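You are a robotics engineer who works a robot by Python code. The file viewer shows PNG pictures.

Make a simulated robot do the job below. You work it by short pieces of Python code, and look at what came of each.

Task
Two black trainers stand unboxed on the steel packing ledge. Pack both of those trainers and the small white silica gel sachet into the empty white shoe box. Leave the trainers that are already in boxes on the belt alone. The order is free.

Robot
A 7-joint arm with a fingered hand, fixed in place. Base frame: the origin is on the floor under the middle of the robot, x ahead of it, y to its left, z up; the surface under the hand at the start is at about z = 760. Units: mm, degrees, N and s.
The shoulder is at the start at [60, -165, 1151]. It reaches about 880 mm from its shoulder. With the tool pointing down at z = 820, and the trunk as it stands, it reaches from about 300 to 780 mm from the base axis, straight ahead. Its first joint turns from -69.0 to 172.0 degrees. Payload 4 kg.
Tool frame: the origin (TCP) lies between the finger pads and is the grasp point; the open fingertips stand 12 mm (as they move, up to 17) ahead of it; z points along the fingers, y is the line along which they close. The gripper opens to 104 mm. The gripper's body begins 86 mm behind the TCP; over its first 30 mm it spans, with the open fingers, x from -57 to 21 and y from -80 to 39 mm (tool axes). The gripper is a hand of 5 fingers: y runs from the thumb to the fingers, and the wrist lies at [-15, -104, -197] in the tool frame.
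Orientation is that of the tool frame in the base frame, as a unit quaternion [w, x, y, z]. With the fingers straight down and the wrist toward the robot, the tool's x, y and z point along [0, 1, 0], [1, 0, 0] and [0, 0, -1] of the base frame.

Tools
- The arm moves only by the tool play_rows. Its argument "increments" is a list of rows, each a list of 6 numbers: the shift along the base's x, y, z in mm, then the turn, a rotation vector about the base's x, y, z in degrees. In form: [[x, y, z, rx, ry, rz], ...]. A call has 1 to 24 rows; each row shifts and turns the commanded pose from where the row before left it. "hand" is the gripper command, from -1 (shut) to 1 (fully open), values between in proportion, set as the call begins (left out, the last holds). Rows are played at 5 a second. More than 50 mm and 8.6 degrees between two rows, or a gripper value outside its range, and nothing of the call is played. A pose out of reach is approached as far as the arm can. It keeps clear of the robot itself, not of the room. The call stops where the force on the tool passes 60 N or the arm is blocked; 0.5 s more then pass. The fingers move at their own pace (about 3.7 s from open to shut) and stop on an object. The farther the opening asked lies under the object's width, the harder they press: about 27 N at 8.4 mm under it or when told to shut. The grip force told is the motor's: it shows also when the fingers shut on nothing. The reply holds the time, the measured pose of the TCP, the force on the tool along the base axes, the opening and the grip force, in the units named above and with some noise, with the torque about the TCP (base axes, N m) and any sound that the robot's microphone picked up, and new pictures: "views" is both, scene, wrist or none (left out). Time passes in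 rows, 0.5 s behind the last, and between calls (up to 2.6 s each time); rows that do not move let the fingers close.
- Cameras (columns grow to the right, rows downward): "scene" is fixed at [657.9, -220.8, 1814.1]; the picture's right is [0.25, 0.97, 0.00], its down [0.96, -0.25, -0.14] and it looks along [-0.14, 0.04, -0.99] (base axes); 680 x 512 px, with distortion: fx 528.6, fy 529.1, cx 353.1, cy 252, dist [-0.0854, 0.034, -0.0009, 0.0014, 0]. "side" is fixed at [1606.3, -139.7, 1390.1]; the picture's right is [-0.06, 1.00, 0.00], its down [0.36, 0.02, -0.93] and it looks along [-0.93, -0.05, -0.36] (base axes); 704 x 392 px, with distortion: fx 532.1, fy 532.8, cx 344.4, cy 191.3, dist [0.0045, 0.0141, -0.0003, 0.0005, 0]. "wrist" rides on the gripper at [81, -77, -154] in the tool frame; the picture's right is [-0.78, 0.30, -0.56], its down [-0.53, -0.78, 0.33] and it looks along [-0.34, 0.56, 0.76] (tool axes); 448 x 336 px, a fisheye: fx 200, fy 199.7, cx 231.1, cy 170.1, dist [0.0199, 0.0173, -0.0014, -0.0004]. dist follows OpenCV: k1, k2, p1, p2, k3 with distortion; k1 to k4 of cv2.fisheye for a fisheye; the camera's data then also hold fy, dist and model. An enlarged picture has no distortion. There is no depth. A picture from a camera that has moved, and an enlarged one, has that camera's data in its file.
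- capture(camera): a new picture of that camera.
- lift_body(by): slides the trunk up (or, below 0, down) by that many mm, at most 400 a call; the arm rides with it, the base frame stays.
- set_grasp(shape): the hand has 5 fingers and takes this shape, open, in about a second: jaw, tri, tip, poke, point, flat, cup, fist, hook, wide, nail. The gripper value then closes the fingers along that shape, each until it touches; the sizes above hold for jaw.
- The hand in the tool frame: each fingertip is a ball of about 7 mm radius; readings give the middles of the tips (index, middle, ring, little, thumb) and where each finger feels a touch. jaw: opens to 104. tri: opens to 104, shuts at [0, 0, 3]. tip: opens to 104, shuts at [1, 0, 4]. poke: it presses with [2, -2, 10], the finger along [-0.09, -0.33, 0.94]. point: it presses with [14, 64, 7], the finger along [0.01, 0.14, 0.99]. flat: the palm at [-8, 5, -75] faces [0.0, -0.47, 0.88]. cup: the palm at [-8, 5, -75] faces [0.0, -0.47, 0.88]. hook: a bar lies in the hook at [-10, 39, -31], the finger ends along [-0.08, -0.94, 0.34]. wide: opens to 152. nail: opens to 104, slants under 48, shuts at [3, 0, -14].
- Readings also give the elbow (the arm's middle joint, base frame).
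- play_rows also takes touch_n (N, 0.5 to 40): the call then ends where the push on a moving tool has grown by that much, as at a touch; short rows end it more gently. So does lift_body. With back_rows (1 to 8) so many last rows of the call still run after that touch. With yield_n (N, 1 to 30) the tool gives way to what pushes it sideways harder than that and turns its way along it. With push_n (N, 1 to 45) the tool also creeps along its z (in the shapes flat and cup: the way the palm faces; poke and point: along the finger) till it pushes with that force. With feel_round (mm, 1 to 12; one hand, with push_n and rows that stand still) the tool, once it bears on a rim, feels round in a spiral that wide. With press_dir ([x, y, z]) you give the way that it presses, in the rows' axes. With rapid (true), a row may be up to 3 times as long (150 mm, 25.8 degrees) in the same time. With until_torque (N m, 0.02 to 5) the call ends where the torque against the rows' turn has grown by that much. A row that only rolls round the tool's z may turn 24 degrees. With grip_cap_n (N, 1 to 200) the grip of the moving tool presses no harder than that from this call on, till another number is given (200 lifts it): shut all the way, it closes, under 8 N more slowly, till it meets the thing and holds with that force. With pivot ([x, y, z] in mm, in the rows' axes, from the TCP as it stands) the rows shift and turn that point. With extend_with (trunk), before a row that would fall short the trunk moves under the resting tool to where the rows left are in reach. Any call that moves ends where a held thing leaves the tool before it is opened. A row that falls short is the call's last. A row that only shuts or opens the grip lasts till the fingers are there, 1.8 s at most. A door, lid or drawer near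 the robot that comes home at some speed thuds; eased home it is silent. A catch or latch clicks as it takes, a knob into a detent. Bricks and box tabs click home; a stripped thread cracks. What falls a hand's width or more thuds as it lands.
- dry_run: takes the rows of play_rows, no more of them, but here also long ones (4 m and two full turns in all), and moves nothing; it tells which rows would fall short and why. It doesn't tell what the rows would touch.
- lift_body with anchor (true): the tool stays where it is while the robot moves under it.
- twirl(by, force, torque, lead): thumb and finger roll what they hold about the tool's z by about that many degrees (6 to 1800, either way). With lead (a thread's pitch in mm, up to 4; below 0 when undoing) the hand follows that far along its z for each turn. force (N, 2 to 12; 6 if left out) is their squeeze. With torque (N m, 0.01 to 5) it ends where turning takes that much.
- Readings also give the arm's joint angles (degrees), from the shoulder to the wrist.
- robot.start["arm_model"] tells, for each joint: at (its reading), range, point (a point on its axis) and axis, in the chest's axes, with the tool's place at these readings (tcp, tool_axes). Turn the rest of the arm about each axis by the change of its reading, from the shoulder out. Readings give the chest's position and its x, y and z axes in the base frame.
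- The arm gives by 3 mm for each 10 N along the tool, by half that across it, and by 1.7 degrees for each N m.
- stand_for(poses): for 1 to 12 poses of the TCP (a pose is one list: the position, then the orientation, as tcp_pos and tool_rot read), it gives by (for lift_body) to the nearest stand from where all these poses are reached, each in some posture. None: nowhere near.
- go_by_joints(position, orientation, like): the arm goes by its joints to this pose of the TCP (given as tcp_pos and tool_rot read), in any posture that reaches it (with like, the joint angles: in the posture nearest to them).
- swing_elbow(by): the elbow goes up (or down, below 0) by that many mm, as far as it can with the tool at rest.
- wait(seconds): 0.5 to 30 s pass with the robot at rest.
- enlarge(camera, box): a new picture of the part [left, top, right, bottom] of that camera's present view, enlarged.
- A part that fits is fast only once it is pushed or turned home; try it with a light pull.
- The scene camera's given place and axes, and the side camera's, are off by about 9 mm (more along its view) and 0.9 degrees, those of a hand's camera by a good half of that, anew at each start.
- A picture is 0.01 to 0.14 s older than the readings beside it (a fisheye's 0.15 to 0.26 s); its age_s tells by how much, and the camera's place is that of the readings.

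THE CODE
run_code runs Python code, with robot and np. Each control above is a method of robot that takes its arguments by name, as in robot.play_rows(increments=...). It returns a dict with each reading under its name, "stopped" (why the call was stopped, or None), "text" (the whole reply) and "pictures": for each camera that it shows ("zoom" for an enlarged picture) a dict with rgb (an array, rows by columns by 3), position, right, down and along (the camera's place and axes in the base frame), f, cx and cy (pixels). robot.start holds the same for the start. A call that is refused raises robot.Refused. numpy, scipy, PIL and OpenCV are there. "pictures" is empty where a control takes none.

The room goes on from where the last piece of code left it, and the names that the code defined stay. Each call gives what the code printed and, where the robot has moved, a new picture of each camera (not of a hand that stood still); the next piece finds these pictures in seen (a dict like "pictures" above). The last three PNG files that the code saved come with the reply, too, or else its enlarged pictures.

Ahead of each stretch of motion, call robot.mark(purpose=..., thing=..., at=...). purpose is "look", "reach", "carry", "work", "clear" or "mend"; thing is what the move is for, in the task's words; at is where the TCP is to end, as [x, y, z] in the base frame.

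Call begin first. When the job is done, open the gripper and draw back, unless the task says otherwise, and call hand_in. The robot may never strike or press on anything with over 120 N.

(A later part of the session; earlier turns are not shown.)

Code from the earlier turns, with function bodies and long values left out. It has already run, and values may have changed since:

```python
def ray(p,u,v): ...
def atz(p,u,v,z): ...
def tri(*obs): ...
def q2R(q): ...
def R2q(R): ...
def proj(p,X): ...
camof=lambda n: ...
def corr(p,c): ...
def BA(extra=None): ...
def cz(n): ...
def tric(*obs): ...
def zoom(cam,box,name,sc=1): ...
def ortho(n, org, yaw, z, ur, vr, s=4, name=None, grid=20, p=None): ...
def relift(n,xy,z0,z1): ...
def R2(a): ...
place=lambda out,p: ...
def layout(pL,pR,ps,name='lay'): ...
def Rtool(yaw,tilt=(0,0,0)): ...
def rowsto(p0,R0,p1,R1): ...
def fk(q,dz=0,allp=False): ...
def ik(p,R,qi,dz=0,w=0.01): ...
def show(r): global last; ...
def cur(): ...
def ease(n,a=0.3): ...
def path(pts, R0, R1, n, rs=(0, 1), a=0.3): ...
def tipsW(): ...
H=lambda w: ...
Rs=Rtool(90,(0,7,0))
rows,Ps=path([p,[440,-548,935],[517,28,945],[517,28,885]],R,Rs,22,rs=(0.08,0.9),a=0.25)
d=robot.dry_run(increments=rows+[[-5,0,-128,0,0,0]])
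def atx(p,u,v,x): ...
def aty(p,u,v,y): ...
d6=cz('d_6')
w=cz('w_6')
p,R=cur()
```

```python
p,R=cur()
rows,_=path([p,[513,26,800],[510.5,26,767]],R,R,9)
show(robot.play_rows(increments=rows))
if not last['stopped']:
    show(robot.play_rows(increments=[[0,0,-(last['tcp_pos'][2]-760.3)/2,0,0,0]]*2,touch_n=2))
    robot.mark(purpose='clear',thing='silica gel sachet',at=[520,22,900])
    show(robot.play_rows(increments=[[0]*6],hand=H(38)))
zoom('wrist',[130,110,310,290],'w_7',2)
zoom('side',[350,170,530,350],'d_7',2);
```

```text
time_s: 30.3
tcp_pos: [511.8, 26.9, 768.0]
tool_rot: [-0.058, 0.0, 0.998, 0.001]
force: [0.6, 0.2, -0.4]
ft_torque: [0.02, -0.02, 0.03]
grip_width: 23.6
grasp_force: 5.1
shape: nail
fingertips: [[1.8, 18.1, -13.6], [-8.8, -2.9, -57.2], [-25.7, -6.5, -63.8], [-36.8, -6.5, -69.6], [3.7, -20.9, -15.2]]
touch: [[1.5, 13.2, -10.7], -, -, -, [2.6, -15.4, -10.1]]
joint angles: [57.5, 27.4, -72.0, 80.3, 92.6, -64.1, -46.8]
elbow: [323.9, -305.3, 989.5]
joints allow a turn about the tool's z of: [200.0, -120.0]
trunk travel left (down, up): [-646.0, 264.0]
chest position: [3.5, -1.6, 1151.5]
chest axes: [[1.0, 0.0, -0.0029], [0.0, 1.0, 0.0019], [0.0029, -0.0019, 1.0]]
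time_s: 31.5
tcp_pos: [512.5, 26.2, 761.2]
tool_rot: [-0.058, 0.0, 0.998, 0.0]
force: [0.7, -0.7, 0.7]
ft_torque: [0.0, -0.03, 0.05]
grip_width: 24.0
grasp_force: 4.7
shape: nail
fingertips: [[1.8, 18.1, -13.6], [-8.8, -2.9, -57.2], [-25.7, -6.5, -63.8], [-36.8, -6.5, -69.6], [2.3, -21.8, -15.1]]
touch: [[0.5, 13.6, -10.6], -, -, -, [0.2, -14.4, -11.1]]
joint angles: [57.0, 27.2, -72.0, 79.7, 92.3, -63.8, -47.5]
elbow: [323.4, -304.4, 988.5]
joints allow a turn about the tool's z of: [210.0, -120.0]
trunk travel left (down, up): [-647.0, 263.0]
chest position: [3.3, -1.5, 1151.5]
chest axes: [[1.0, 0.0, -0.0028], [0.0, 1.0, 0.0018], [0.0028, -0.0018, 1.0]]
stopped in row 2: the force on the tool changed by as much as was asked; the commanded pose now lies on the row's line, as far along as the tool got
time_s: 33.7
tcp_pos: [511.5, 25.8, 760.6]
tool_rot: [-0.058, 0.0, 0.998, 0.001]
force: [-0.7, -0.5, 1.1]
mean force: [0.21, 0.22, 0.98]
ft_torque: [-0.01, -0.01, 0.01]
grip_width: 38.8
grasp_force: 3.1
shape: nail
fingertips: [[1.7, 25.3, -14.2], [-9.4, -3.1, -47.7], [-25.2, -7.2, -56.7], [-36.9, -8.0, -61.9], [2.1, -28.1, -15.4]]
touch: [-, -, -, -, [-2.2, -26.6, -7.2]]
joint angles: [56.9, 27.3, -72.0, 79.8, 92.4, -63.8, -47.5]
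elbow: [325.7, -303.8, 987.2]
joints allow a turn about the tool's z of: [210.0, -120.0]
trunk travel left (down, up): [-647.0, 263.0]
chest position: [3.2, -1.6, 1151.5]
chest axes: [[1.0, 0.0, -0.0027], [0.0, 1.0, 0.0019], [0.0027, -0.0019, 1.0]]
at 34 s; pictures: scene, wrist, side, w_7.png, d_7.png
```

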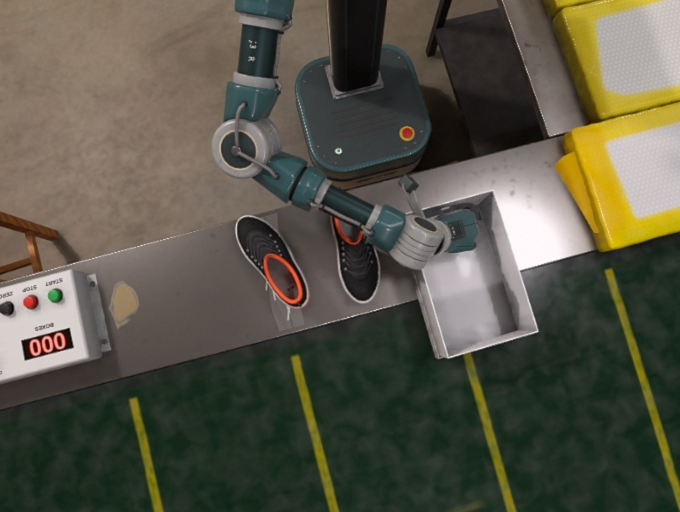

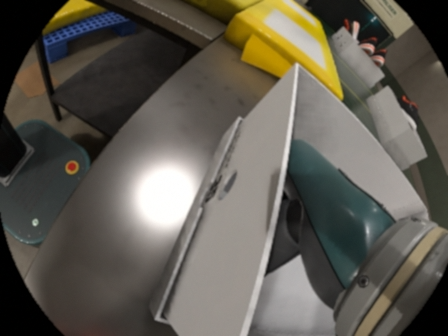

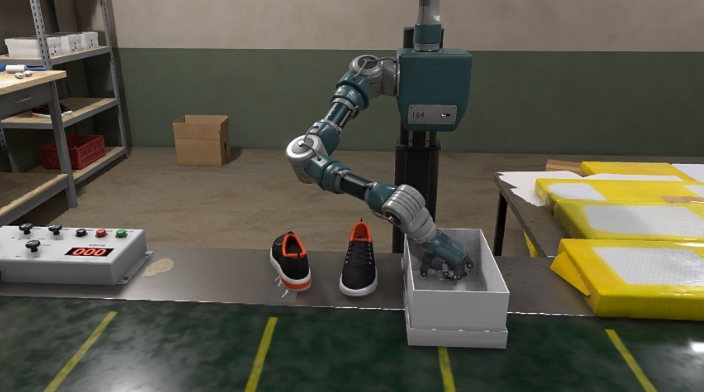

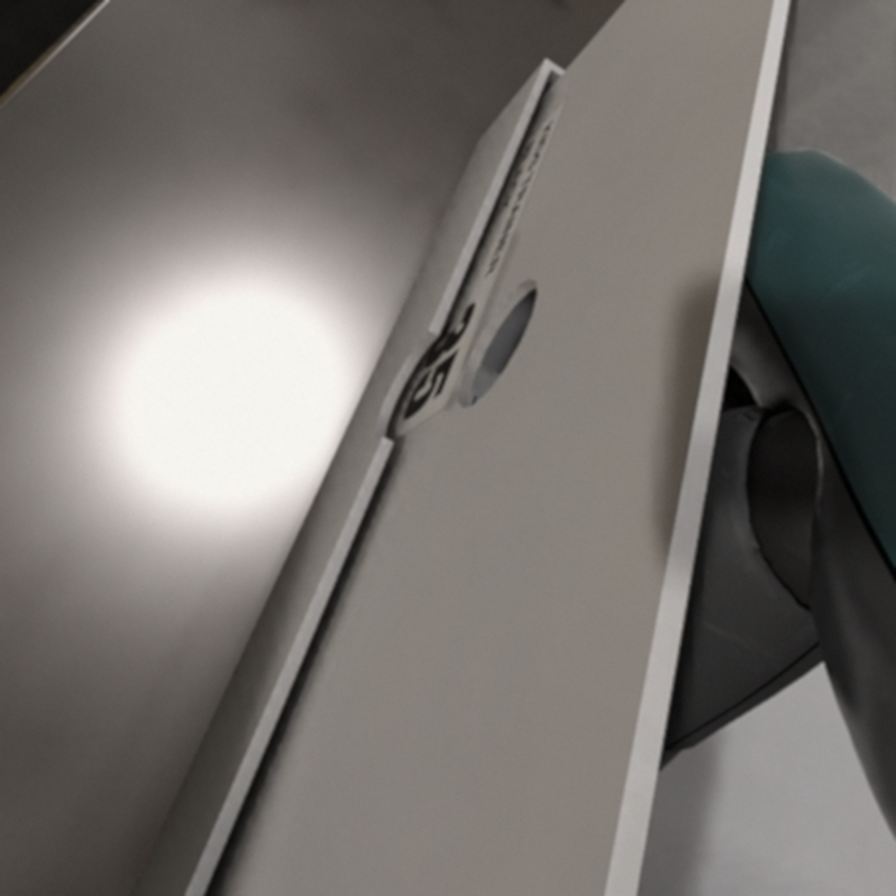

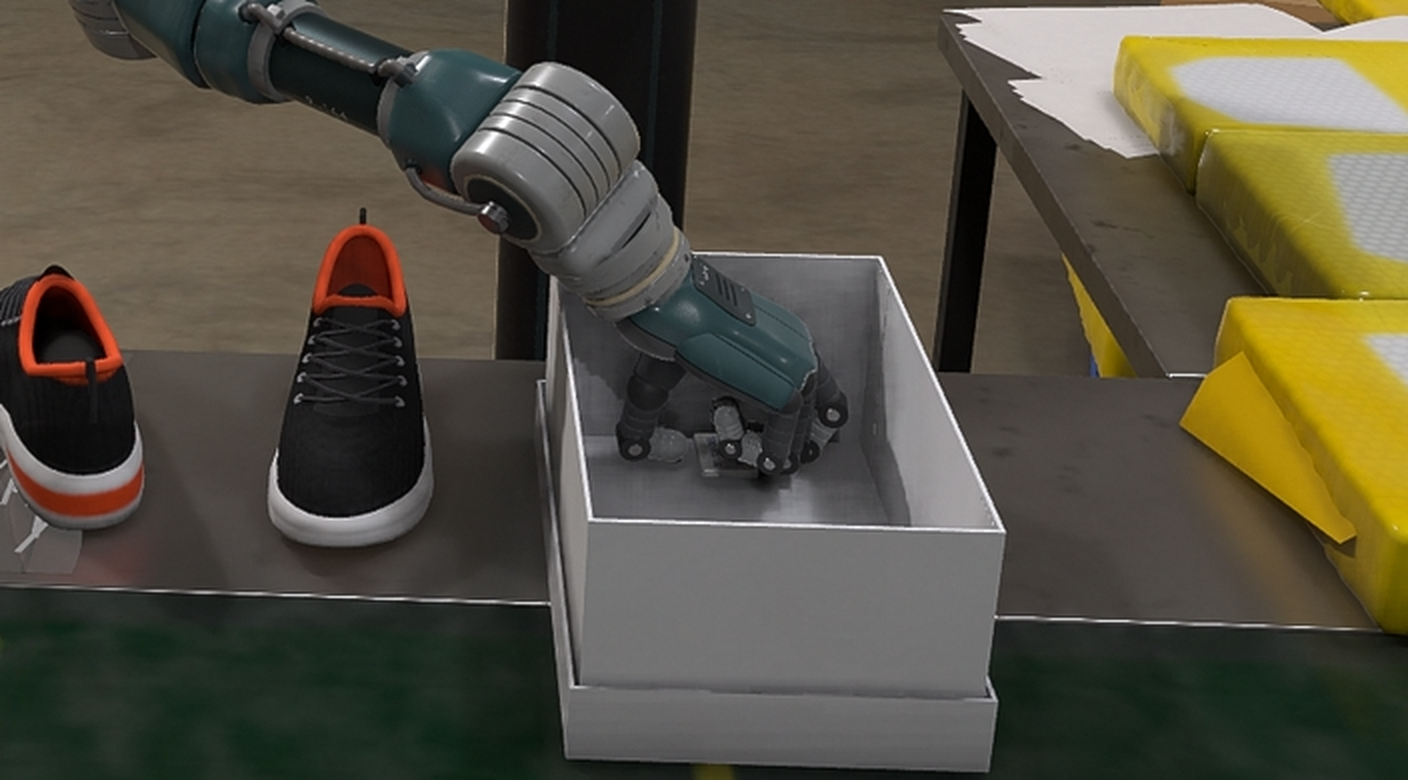

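```python
w=cz('w_2')
for nm,uv,y in [('collar low',(590,523),-192),('collar',(530,488),-192),('collar',(630,513),-186),('tongue',(645,465),-170.5),('heel top',(442,412),-170.5),('sole top',(600,601),-203),('sole top heel',(500,574),-200),('sole top fore',(700,623),-213)]:
    print(nm,aty(w,uv[0]/2,uv[1]/2,y))
p,R=cur()
RL=Rtool(90,(12,0,0))
rows,Ps=path([p,[522,20,900],[520,15,945],[488,-172,945],[488,-172,895]],R,RL,17,rs=(0.35,0.95),a=0.25)
print(Ps)
d=robot.dry_run(increments=rows+[[0,0,-85,0,0,0]]);print(d['text'])
if d['text'].startswith('every'):
    robot.mark(purpose='reach',thing='left black trainer',at=[488,-171,815])
    show(robot.play_rows(increments=rows))
    show(robot.set_grasp(shape='jaw'))
    zoom('side',[300,160,420,305],'d_8',2)
    zoom('scene',[300,160,560,375],'s_8',2)
    zoom('wrist',[100,90,330,320],'w_8',2)
```

```text
collar low [ 466.5 -192.   833.5]
collar [ 437.5 -192.   846.1]
collar [ 491.8 -186.   840.5]
tongue [ 506.5 -170.5  860.9]
heel top [ 411.5 -170.5  857.7]
sole top [ 467.3 -203.   789. ]
sole top heel [ 414.9 -200.   798.1]
sole top fore [ 534.4 -213.   787. ]
[[ 511.5   25.8  760.6]
 [ 511.9   25.6  765.7]
 [ 513.    25.   780.2]
 [ 514.6   24.   802.3]
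 [ 516.4   22.8  828.9]
 [ 518.3   21.5  856.6]
 [ 519.9   20.1  884.3]
 [ 521.    18.4  911.9]
 [ 518.8    6.6  934.6]
 [ 514.1  -19.7  941.6]
 [ 509.4  -47.   944.2]
 [ 504.7  -74.3  945. ]
 [ 500.  -101.6  944.1]
 [ 495.4 -128.6  939.9]
 [ 491.3 -152.9  930. ]
 [ 488.7 -167.8  914. ]
 [ 488.  -171.7  900.1]
 [ 488.  -172.   895. ]]
every row is in reach
fingertips at the last pose, as now bent (base frame): [[485.0, -150.0, 829.0], [497.0, -184.0, 857.0], [513.0, -190.0, 864.0], [524.0, -192.0, 869.0], [485.0, -202.0, 819.0]]
time_s: 34.4
tcp_pos: [511.8, 26.3, 766.4]
tool_rot: [-0.058, 0.0, 0.998, 0.001]
force: [-0.5, -0.2, -0.6]
ft_torque: [-0.01, -0.02, -0.01]
grip_width: 37.9
grasp_force: 0.0
shape: nail
fingertips: [[2.6, 25.8, -14.2], [-9.2, -3.0, -46.8], [-25.2, -7.2, -56.7], [-36.9, -8.0, -61.9], [1.0, -26.4, -15.6]]
joint angles: [57.2, 27.6, -71.8, 80.6, 92.3, -64.1, -46.8]
elbow: [324.9, -305.6, 989.1]
joints allow a turn about the tool's z of: [200.0, -120.0]
trunk travel left (down, up): [-647.0, 263.0]
chest position: [3.4, -1.6, 1151.5]
chest axes: [[1.0, 0.0, -0.0029], [0.0, 1.0, 0.0019], [0.0029, -0.0019, 1.0]]
stopped in row 2: the held thing left the tool; the commanded pose is now the measured one
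time_s: 35.3
tcp_pos: [513.2, 25.9, 778.6]
tool_rot: [-0.05, 0.0, 0.999, 0.008]
force: [-0.7, -5.6, 22.3]
ft_torque: [1.05, -0.34, -0.06]
grip_width: 90.8
grasp_force: 0.0
shape: jaw
fingertips: [[4.8, 57.5, 3.4], [-10.5, 47.8, 2.9], [-26.8, 49.1, 2.3], [-42.5, 47.5, -13.8], [-0.9, -55.5, 1.9]]
touch: [-, [-13.8, 49.5, 11.3], [-31.1, 51.5, 9.3], -, -]
joint angles: [57.8, 28.0, -71.1, 81.1, 92.9, -64.1, -46.9]
elbow: [324.5, -306.5, 992.6]
trunk travel left (down, up): [-647.0, 263.0]
chest position: [-0.4, -2.7, 1153.0]
chest axes: [[1.0, -0.0012, 0.0002], [0.0012, 1.0, 0.0027], [-0.0002, -0.0027, 1.0]]
at 36 s; pictures: scene, wrist, side, d_8.png, s_8.png, w_8.png
```

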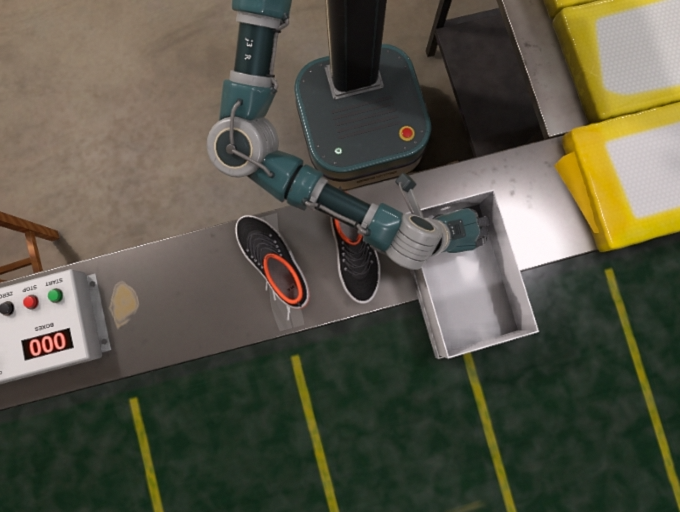

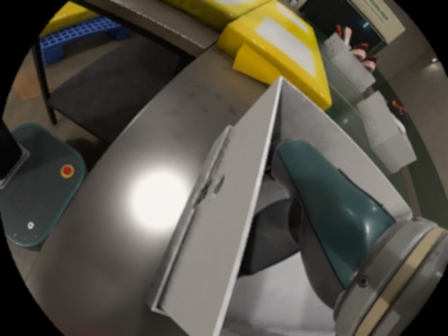

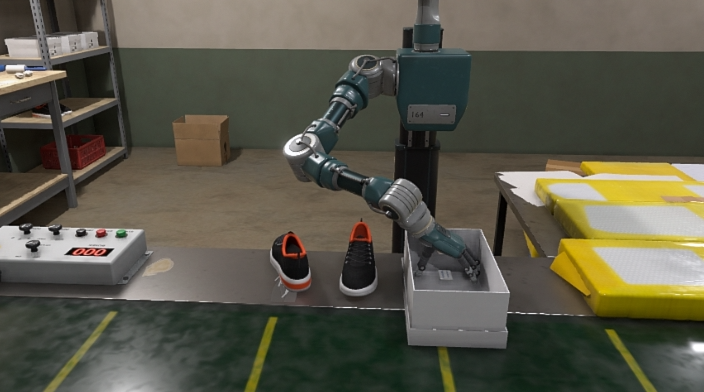

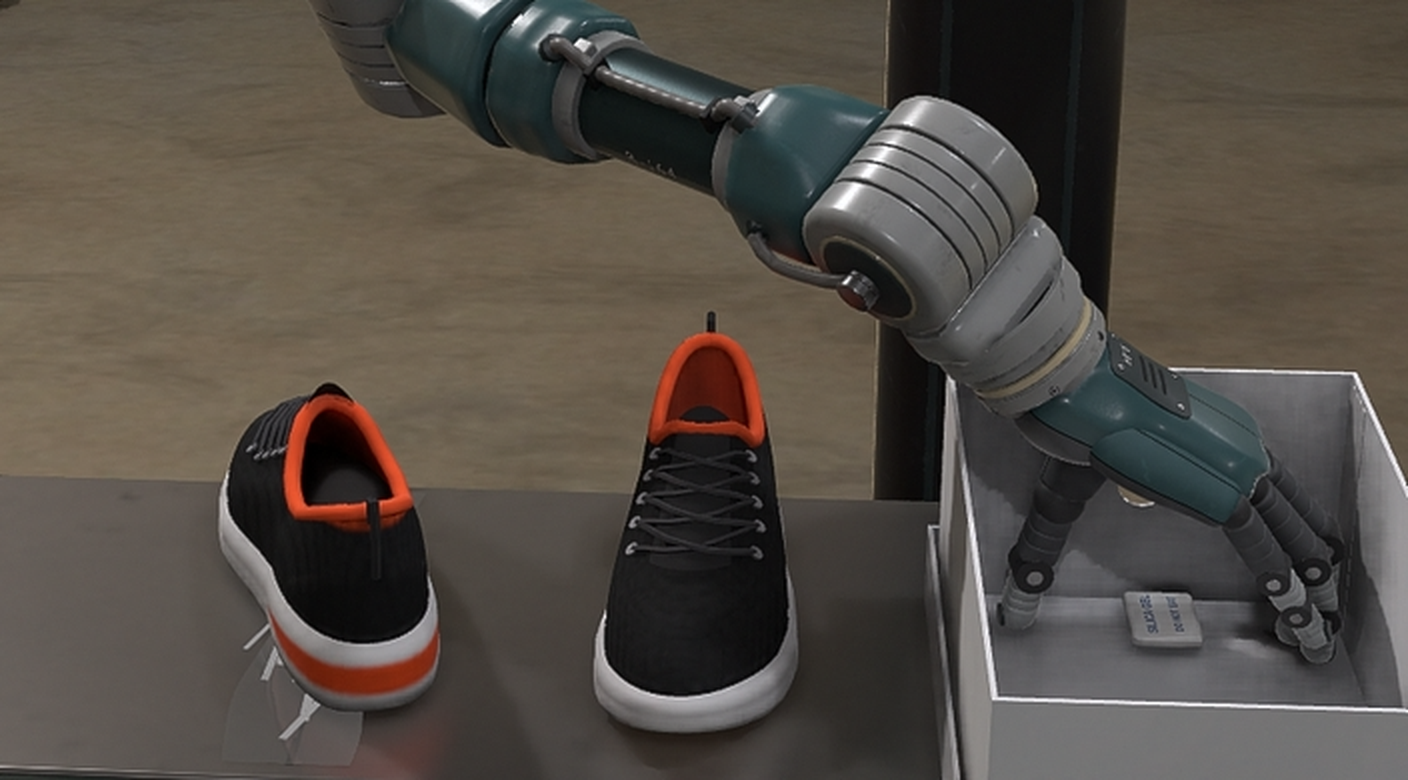

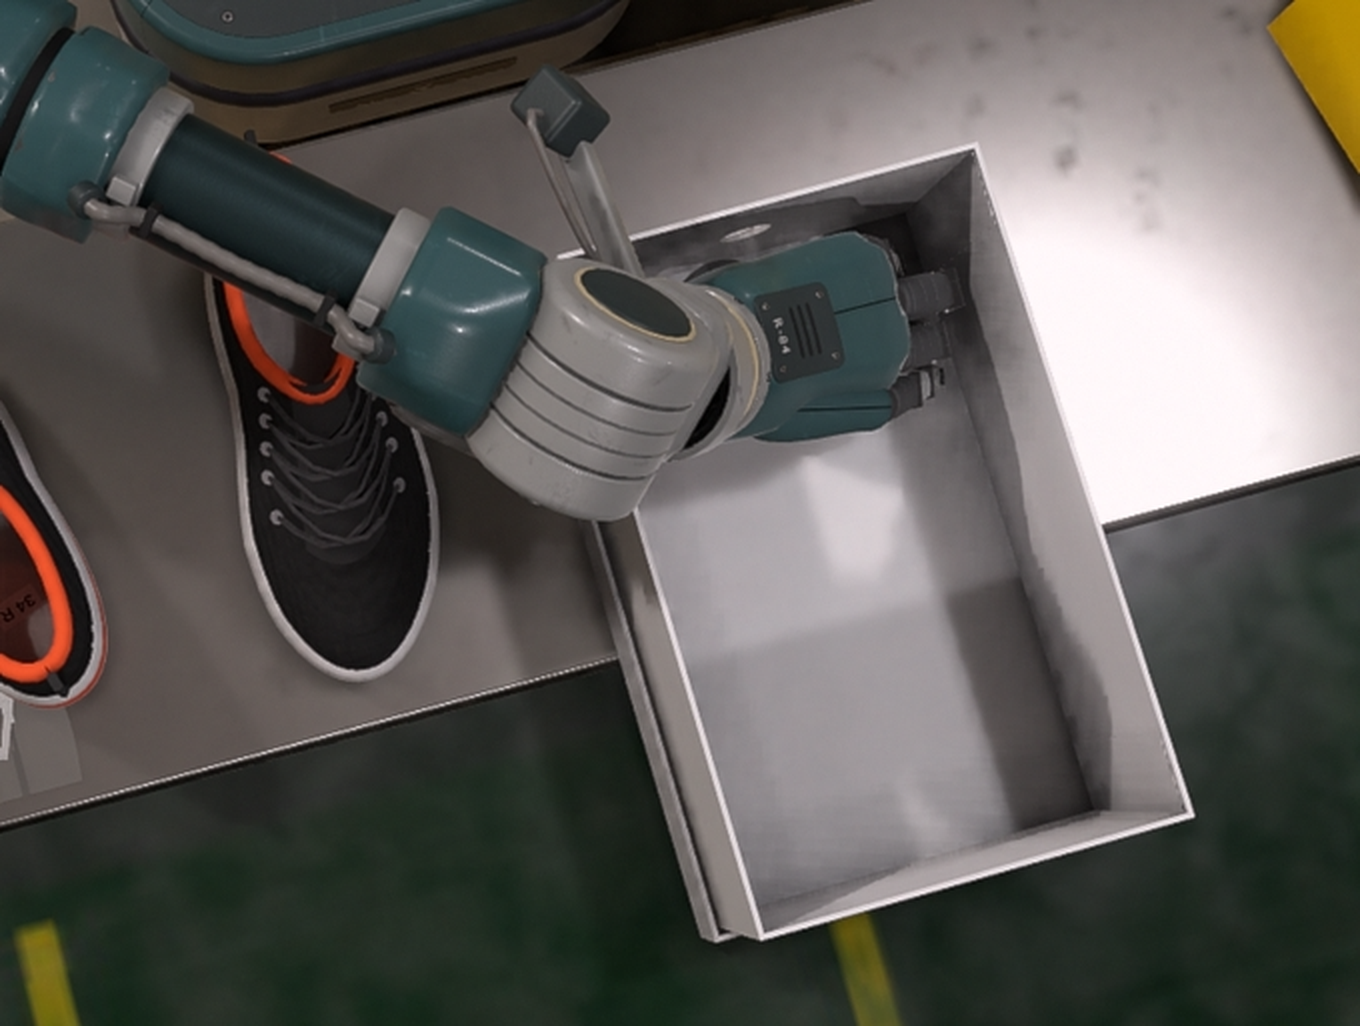

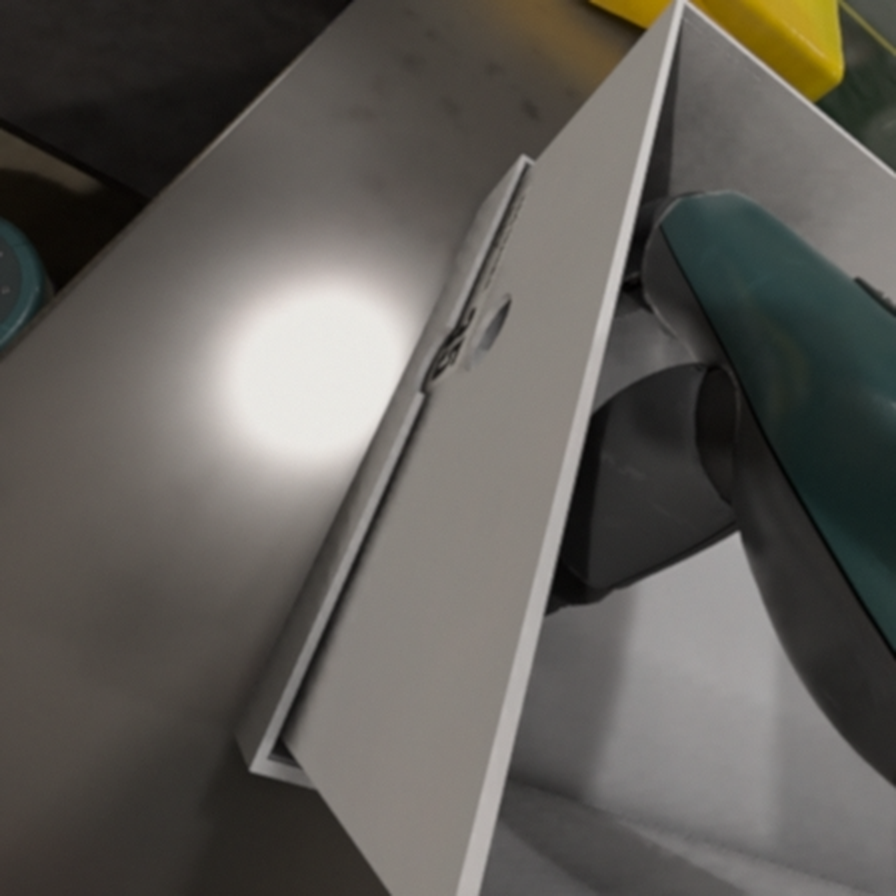

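```python
class Stop(Exception): pass
def play(rows,ok=False,**k):
    r=show(robot.play_rows(increments=rows,**k))
    if r['stopped'] and not ok: raise Stop(r['stopped'])
    return r
p,R=cur()
rows,Ps=path([p,[516,20,820],[524,16,915],[520,10,960],[488,-172,960],[488,-172,900]],Rs,RL,18,rs=(0.35,0.95),a=0.25)
print(Ps)
robot.mark(purpose='reach',thing='left black trainer',at=[488,-171,815])
play(rows,hand=H(80))
print(tipsW())
zoom('side',[300,160,420,305],'d_8',2)
zoom('scene',[300,160,560,375],'s_8',2)
zoom('wrist',[100,90,330,320],'w_8',2);
```

```text
[[ 513.2   25.9  778.6]
 [ 513.5   25.3  783.1]
 [ 514.4   23.6  796.1]
 [ 515.9   21.5  816. ]
 [ 517.8   19.5  840.6]
 [ 519.9   18.   866.7]
 [ 521.8   16.8  892.8]
 [ 522.7   15.   919. ]
 [ 521.     9.7  944.2]
 [ 516.2  -13.5  954.7]
 [ 511.5  -39.   958.4]
 [ 506.9  -64.8  959.8]
 [ 502.3  -90.7  959.8]
 [ 497.8 -116.4  957.1]
 [ 493.4 -141.   949.6]
 [ 490.  -160.5  935.1]
 [ 488.4 -169.7  917.5]
 [ 488.  -171.9  904.6]
 [ 488.  -172.   900. ]]
time_s: 37.1
tcp_pos: [515.3, 20.6, 823.4]
tool_rot: [-0.059, 0.0, 0.998, 0.0]
force: [0.2, 0.8, -0.6]
ft_torque: [-0.03, 0.01, 0.02]
grip_width: 83.6
grasp_force: 2.6
shape: jaw
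fingertips: [[5.7, 47.1, 4.3], [-11.2, 48.1, 3.4], [-27.9, 47.8, 1.1], [-43.0, 48.5, -15.4], [-0.6, -47.7, 3.7]]
joint angles: [61.3, 29.6, -69.3, 84.9, 94.1, -68.8, -42.5]
elbow: [332.9, -318.5, 1012.3]
joints allow a turn about the tool's z of: [200.0, -130.0]
trunk travel left (down, up): [-647.0, 263.0]
chest position: [3.8, -2.3, 1151.1]
chest axes: [[1.0, 0.0001, -0.0029], [-0.0001, 1.0, 0.002], [0.0029, -0.002, 1.0]]
stopped in row 4: the held thing left the tool; the commanded pose is now the measured one
Traceback (most recent call last):
  File "code23", line 10, in <module>
    play(rows,hand=H(80))
    ~~~~^^^^^^^^^^^^^^^^^
  File "code23", line 4, in play
    if r['stopped'] and not ok: raise Stop(r['stopped'])
                                ^^^^^^^^^^^^^^^^^^^^^^^^
Stop: stopped in row 4: the held thing left the tool; the commanded pose is now the measured one
at 37 s; pictures: scene, wrist, side
```

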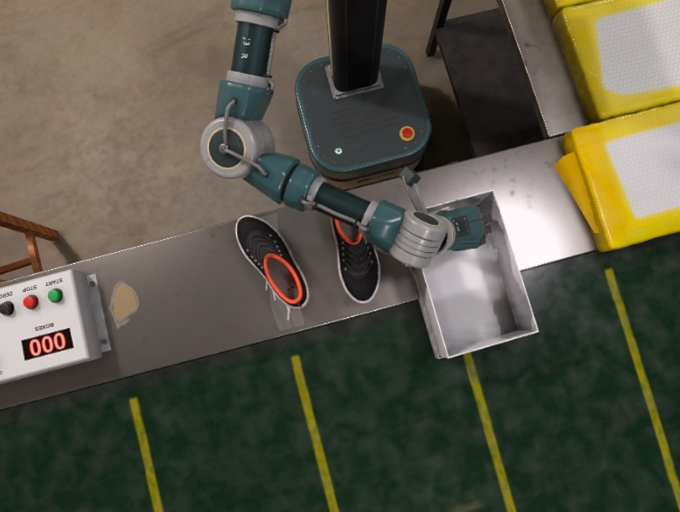

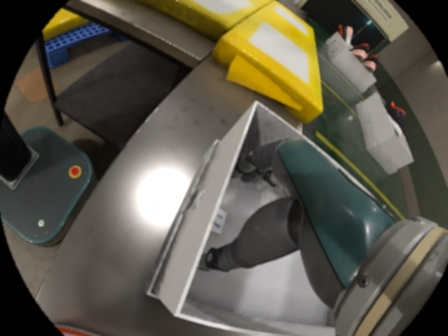

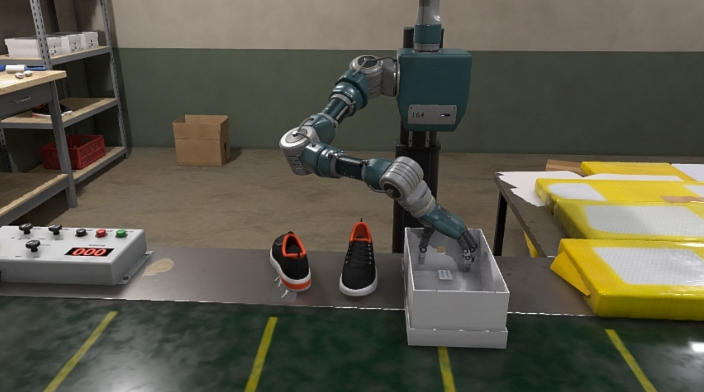

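```python
p,R=cur()
rows,Ps=path([p,[524,16,915],[520,10,955],[488,-172,955],[488,-172,895]],R,RL,15,rs=(0.25,0.95),a=0.25)
play(rows,hand=H(80))
print(tipsW())
zoom('side',[300,160,420,305],'d_8',2)
zoom('scene',[300,160,560,375],'s_8',2)
zoom('wrist',[100,90,330,320],'w_8',2);
```

```text
time_s: 40.6
tcp_pos: [486.6, -173.7, 897.5]
tool_rot: [0.001, 0.003, 0.995, 0.103]
force: [-0.2, -0.3, -0.1]
ft_torque: [0.0, -0.03, 0.01]
grip_width: 78.5
grasp_force: 0.1
shape: jaw
fingertips: [[5.7, 47.1, 4.3], [-11.0, 46.7, 4.3], [-27.9, 47.8, 1.1], [-42.5, 48.3, -15.3], [0.4, -47.8, 3.1]]
joint angles: [51.1, 60.1, -51.6, 96.3, 115.6, -72.0, -65.9]
elbow: [212.3, -452.1, 1048.9]
joints allow a turn about the tool's z of: [200.0, -130.0]
trunk travel left (down, up): [-647.0, 263.0]
chest position: [2.1, -4.2, 1152.7]
chest axes: [[1.0, 0.0001, -0.0022], [0.0, 1.0, 0.0033], [0.0022, -0.0033, 1.0]]
[[ 481.2 -126.7  902.9]
 [ 497.9 -127.2  902.9]
 [ 514.8 -126.9  906.3]
 [ 529.3 -129.8  922.4]
 [ 485.9 -219.8  884.7]]
at 41 s; pictures: scene, wrist, side, d_8.png, s_8.png, w_8.png
```

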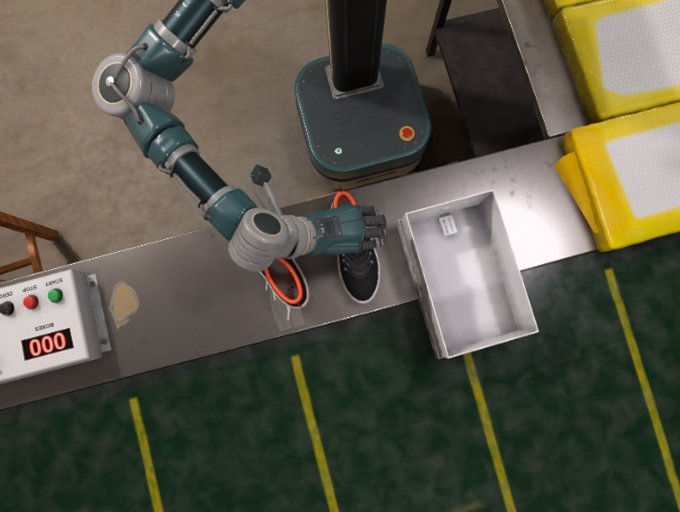

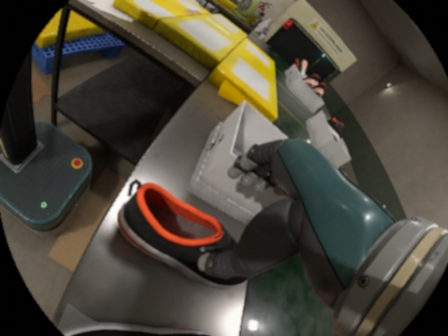

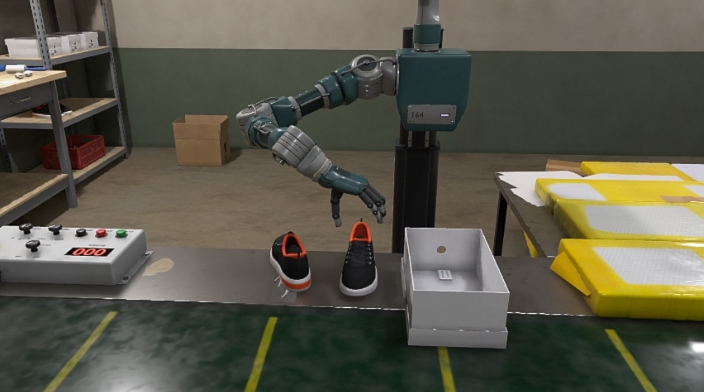

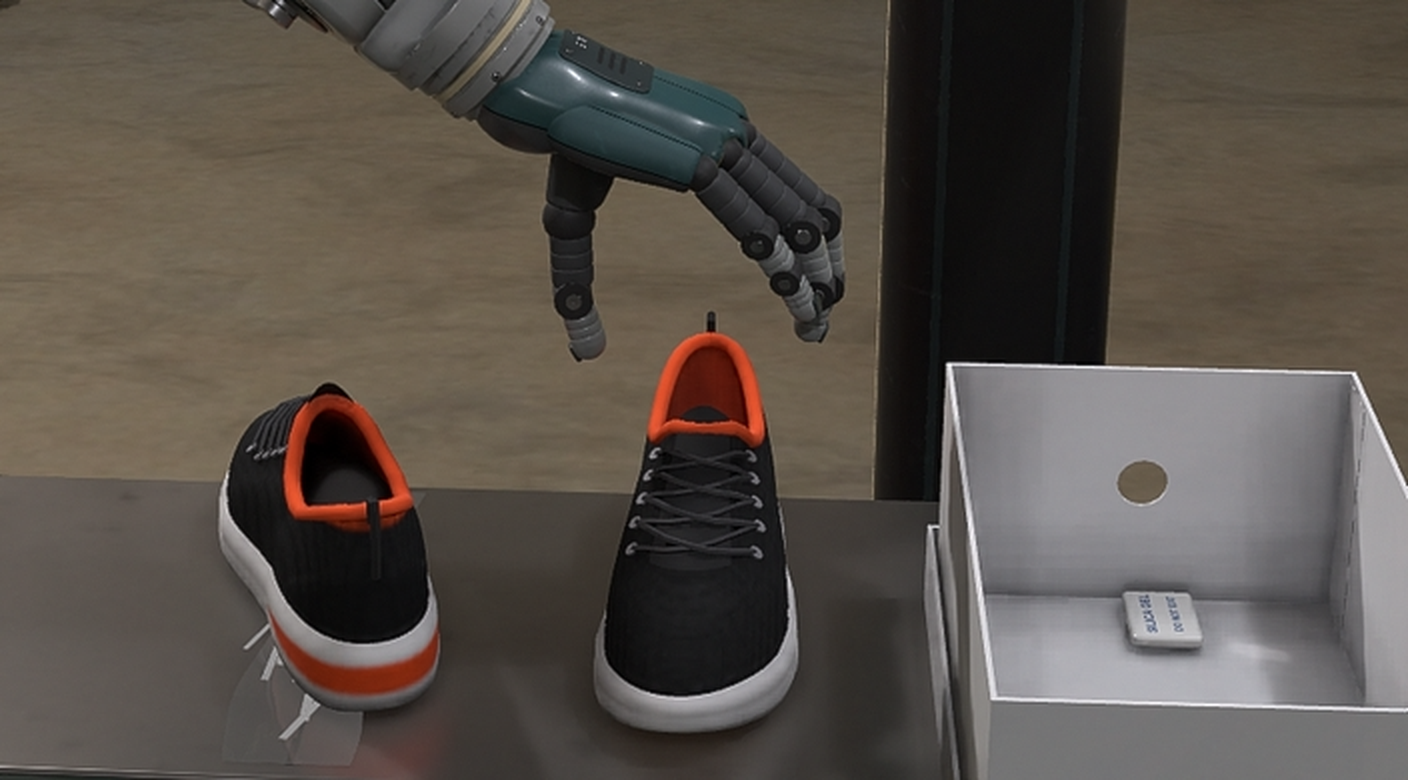

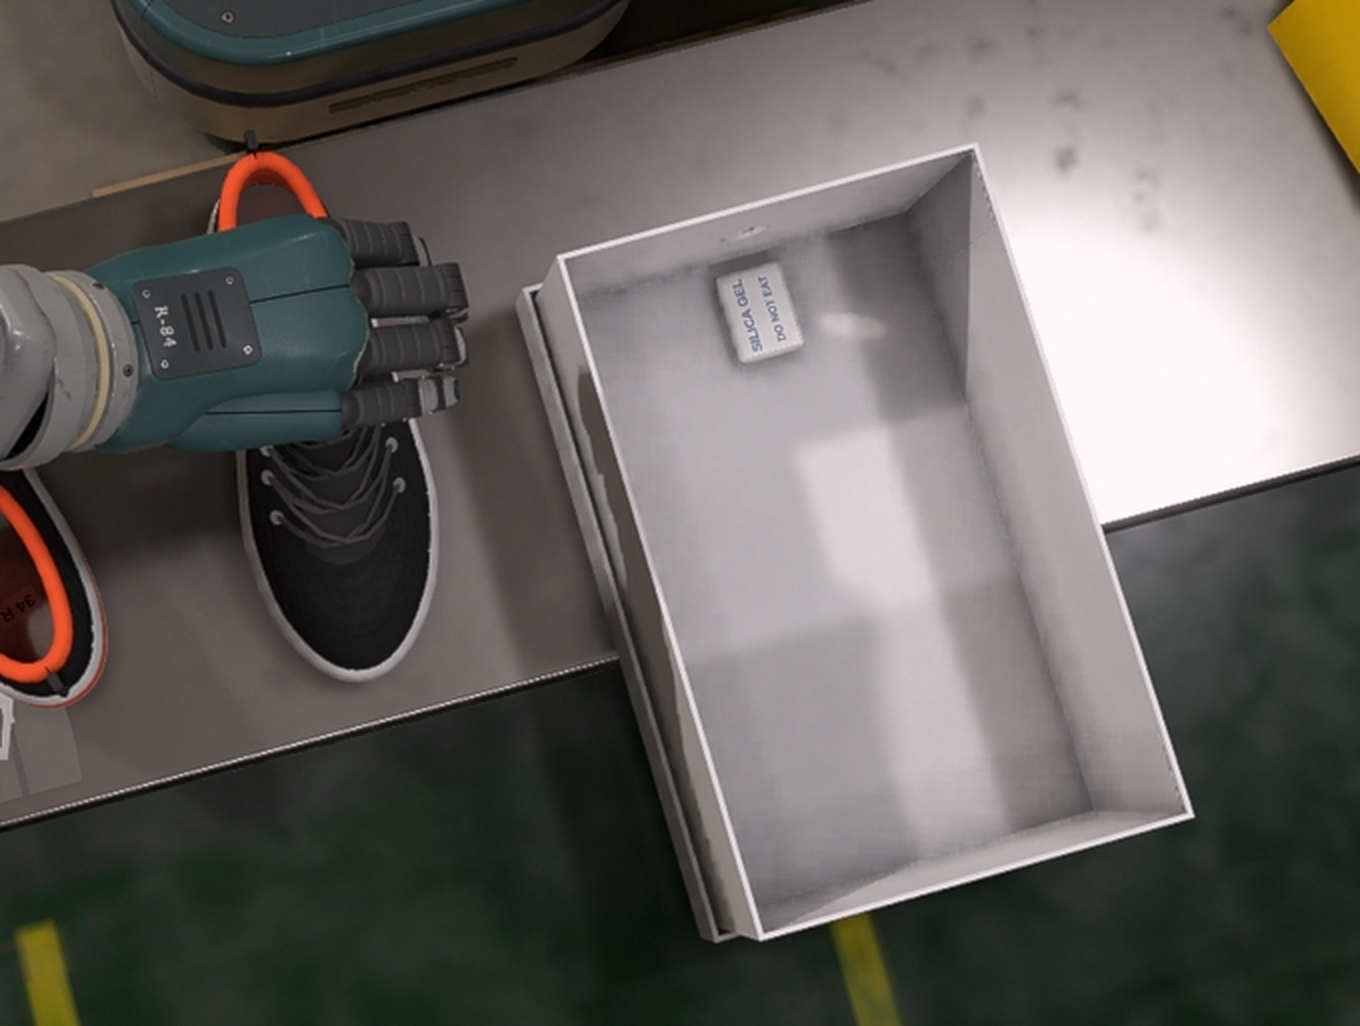

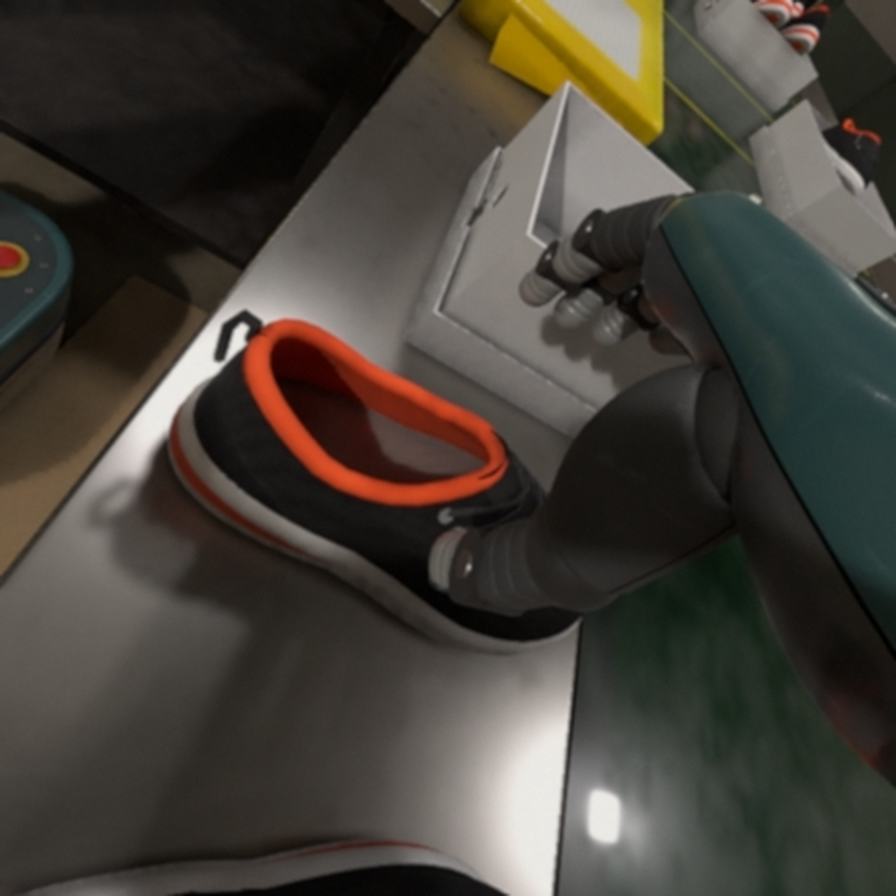

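```python
s8=cz('s_8')
sb=np.array([atz(s8,u/2,v/2,771) for u,v in [(714,275),(779,259),(805,345),(739,365)]]);print(sb)
print([atz(s8,u/2,v/2,875.6) for u,v in [(562,259),(974,149),(1188,814),(765,934)]])
p,R=cur()
RL=Rtool(90,(14,0,0))
rows,_=path([p,[490,-171,815]],R,RL,7)
play(rows)
print(tipsW())
play([[0]*6],hand=-1,grip_cap_n=18)
print(tipsW())
zoom('side',[310,190,420,305],'d_9',2)
zoom('scene',[290,175,450,315],'s_9',2)
zoom('wrist',[100,90,330,320],'w_9',2);
```

```text
[[489.5  12.1 771. ]
 [490.   41.2 771. ]
 [529.1  41.3 771. ]
 [530.1  11.4 771. ]]
[array([484.9, -66.5, 875.6]), array([484.1, 101.7, 875.6]), array([751.5, 103.9, 875.6]), array([752.8, -63.2, 875.6])]
time_s: 42.4
tcp_pos: [490.7, -170.5, 813.7]
tool_rot: [0.0, -0.001, 0.992, 0.126]
force: [0.1, 0.2, -0.3]
ft_torque: [0.02, 0.01, 0.0]
grip_width: 78.5
grasp_force: 0.0
shape: jaw
fingertips: [[5.7, 47.1, 4.3], [-11.0, 46.7, 4.3], [-27.9, 47.8, 1.1], [-42.5, 48.3, -15.3], [0.4, -47.8, 3.1]]
joint angles: [43.9, 56.2, -53.6, 88.8, 115.9, -67.4, -77.2]
elbow: [209.8, -438.2, 1014.2]
joints allow a turn about the tool's z of: [210.0, -120.0]
trunk travel left (down, up): [-647.0, 263.0]
chest position: [2.1, -4.2, 1152.6]
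chest axes: [[1.0, 0.0, -0.0022], [0.0, 1.0, 0.0033], [0.0022, -0.0033, 1.0]]
[[ 484.9 -123.8  821.3]
 [ 501.6 -124.2  821.2]
 [ 518.5 -123.9  824.6]
 [ 533.1 -127.5  840.6]
 [ 490.4 -216.   798.7]]
time_s: 44.8
tcp_pos: [490.9, -170.2, 813.6]
tool_rot: [0.0, -0.001, 0.992, 0.125]
force: [1.0, 0.7, 0.4]
mean force: [-0.1, 0.14, 0.19]
ft_torque: [0.01, 0.07, 0.01]
grip_width: 41.8
grasp_force: 17.9
shape: jaw
fingertips: [[5.6, 27.5, 3.9], [-11.2, 28.5, 4.3], [-27.5, 26.3, 1.2], [-42.1, 26.2, -12.2], [1.5, -27.9, 3.9]]
touch: [[6.0, 24.7, 2.4], [-10.8, 24.2, 4.3], [-25.8, 22.1, 1.6], -, [-0.3, -23.2, 3.9]]
joint angles: [44.0, 56.1, -53.6, 88.8, 115.9, -67.4, -77.1]
elbow: [209.8, -438.2, 1014.2]
joints allow a turn about the tool's z of: [210.0, -120.0]
trunk travel left (down, up): [-647.0, 263.0]
chest position: [2.3, -4.2, 1152.6]
chest axes: [[1.0, 0.0, -0.0023], [0.0, 1.0, 0.0033], [0.0023, -0.0033, 1.0]]
[[ 485.2 -142.6  816.6]
 [ 502.  -141.5  816.5]
 [ 518.3 -144.4  819. ]
 [ 533.  -147.8  831.9]
 [ 489.5 -196.3  802.9]]
at 45 s; pictures: scene, wrist, side, d_9.png, s_9.png, w_9.png
```

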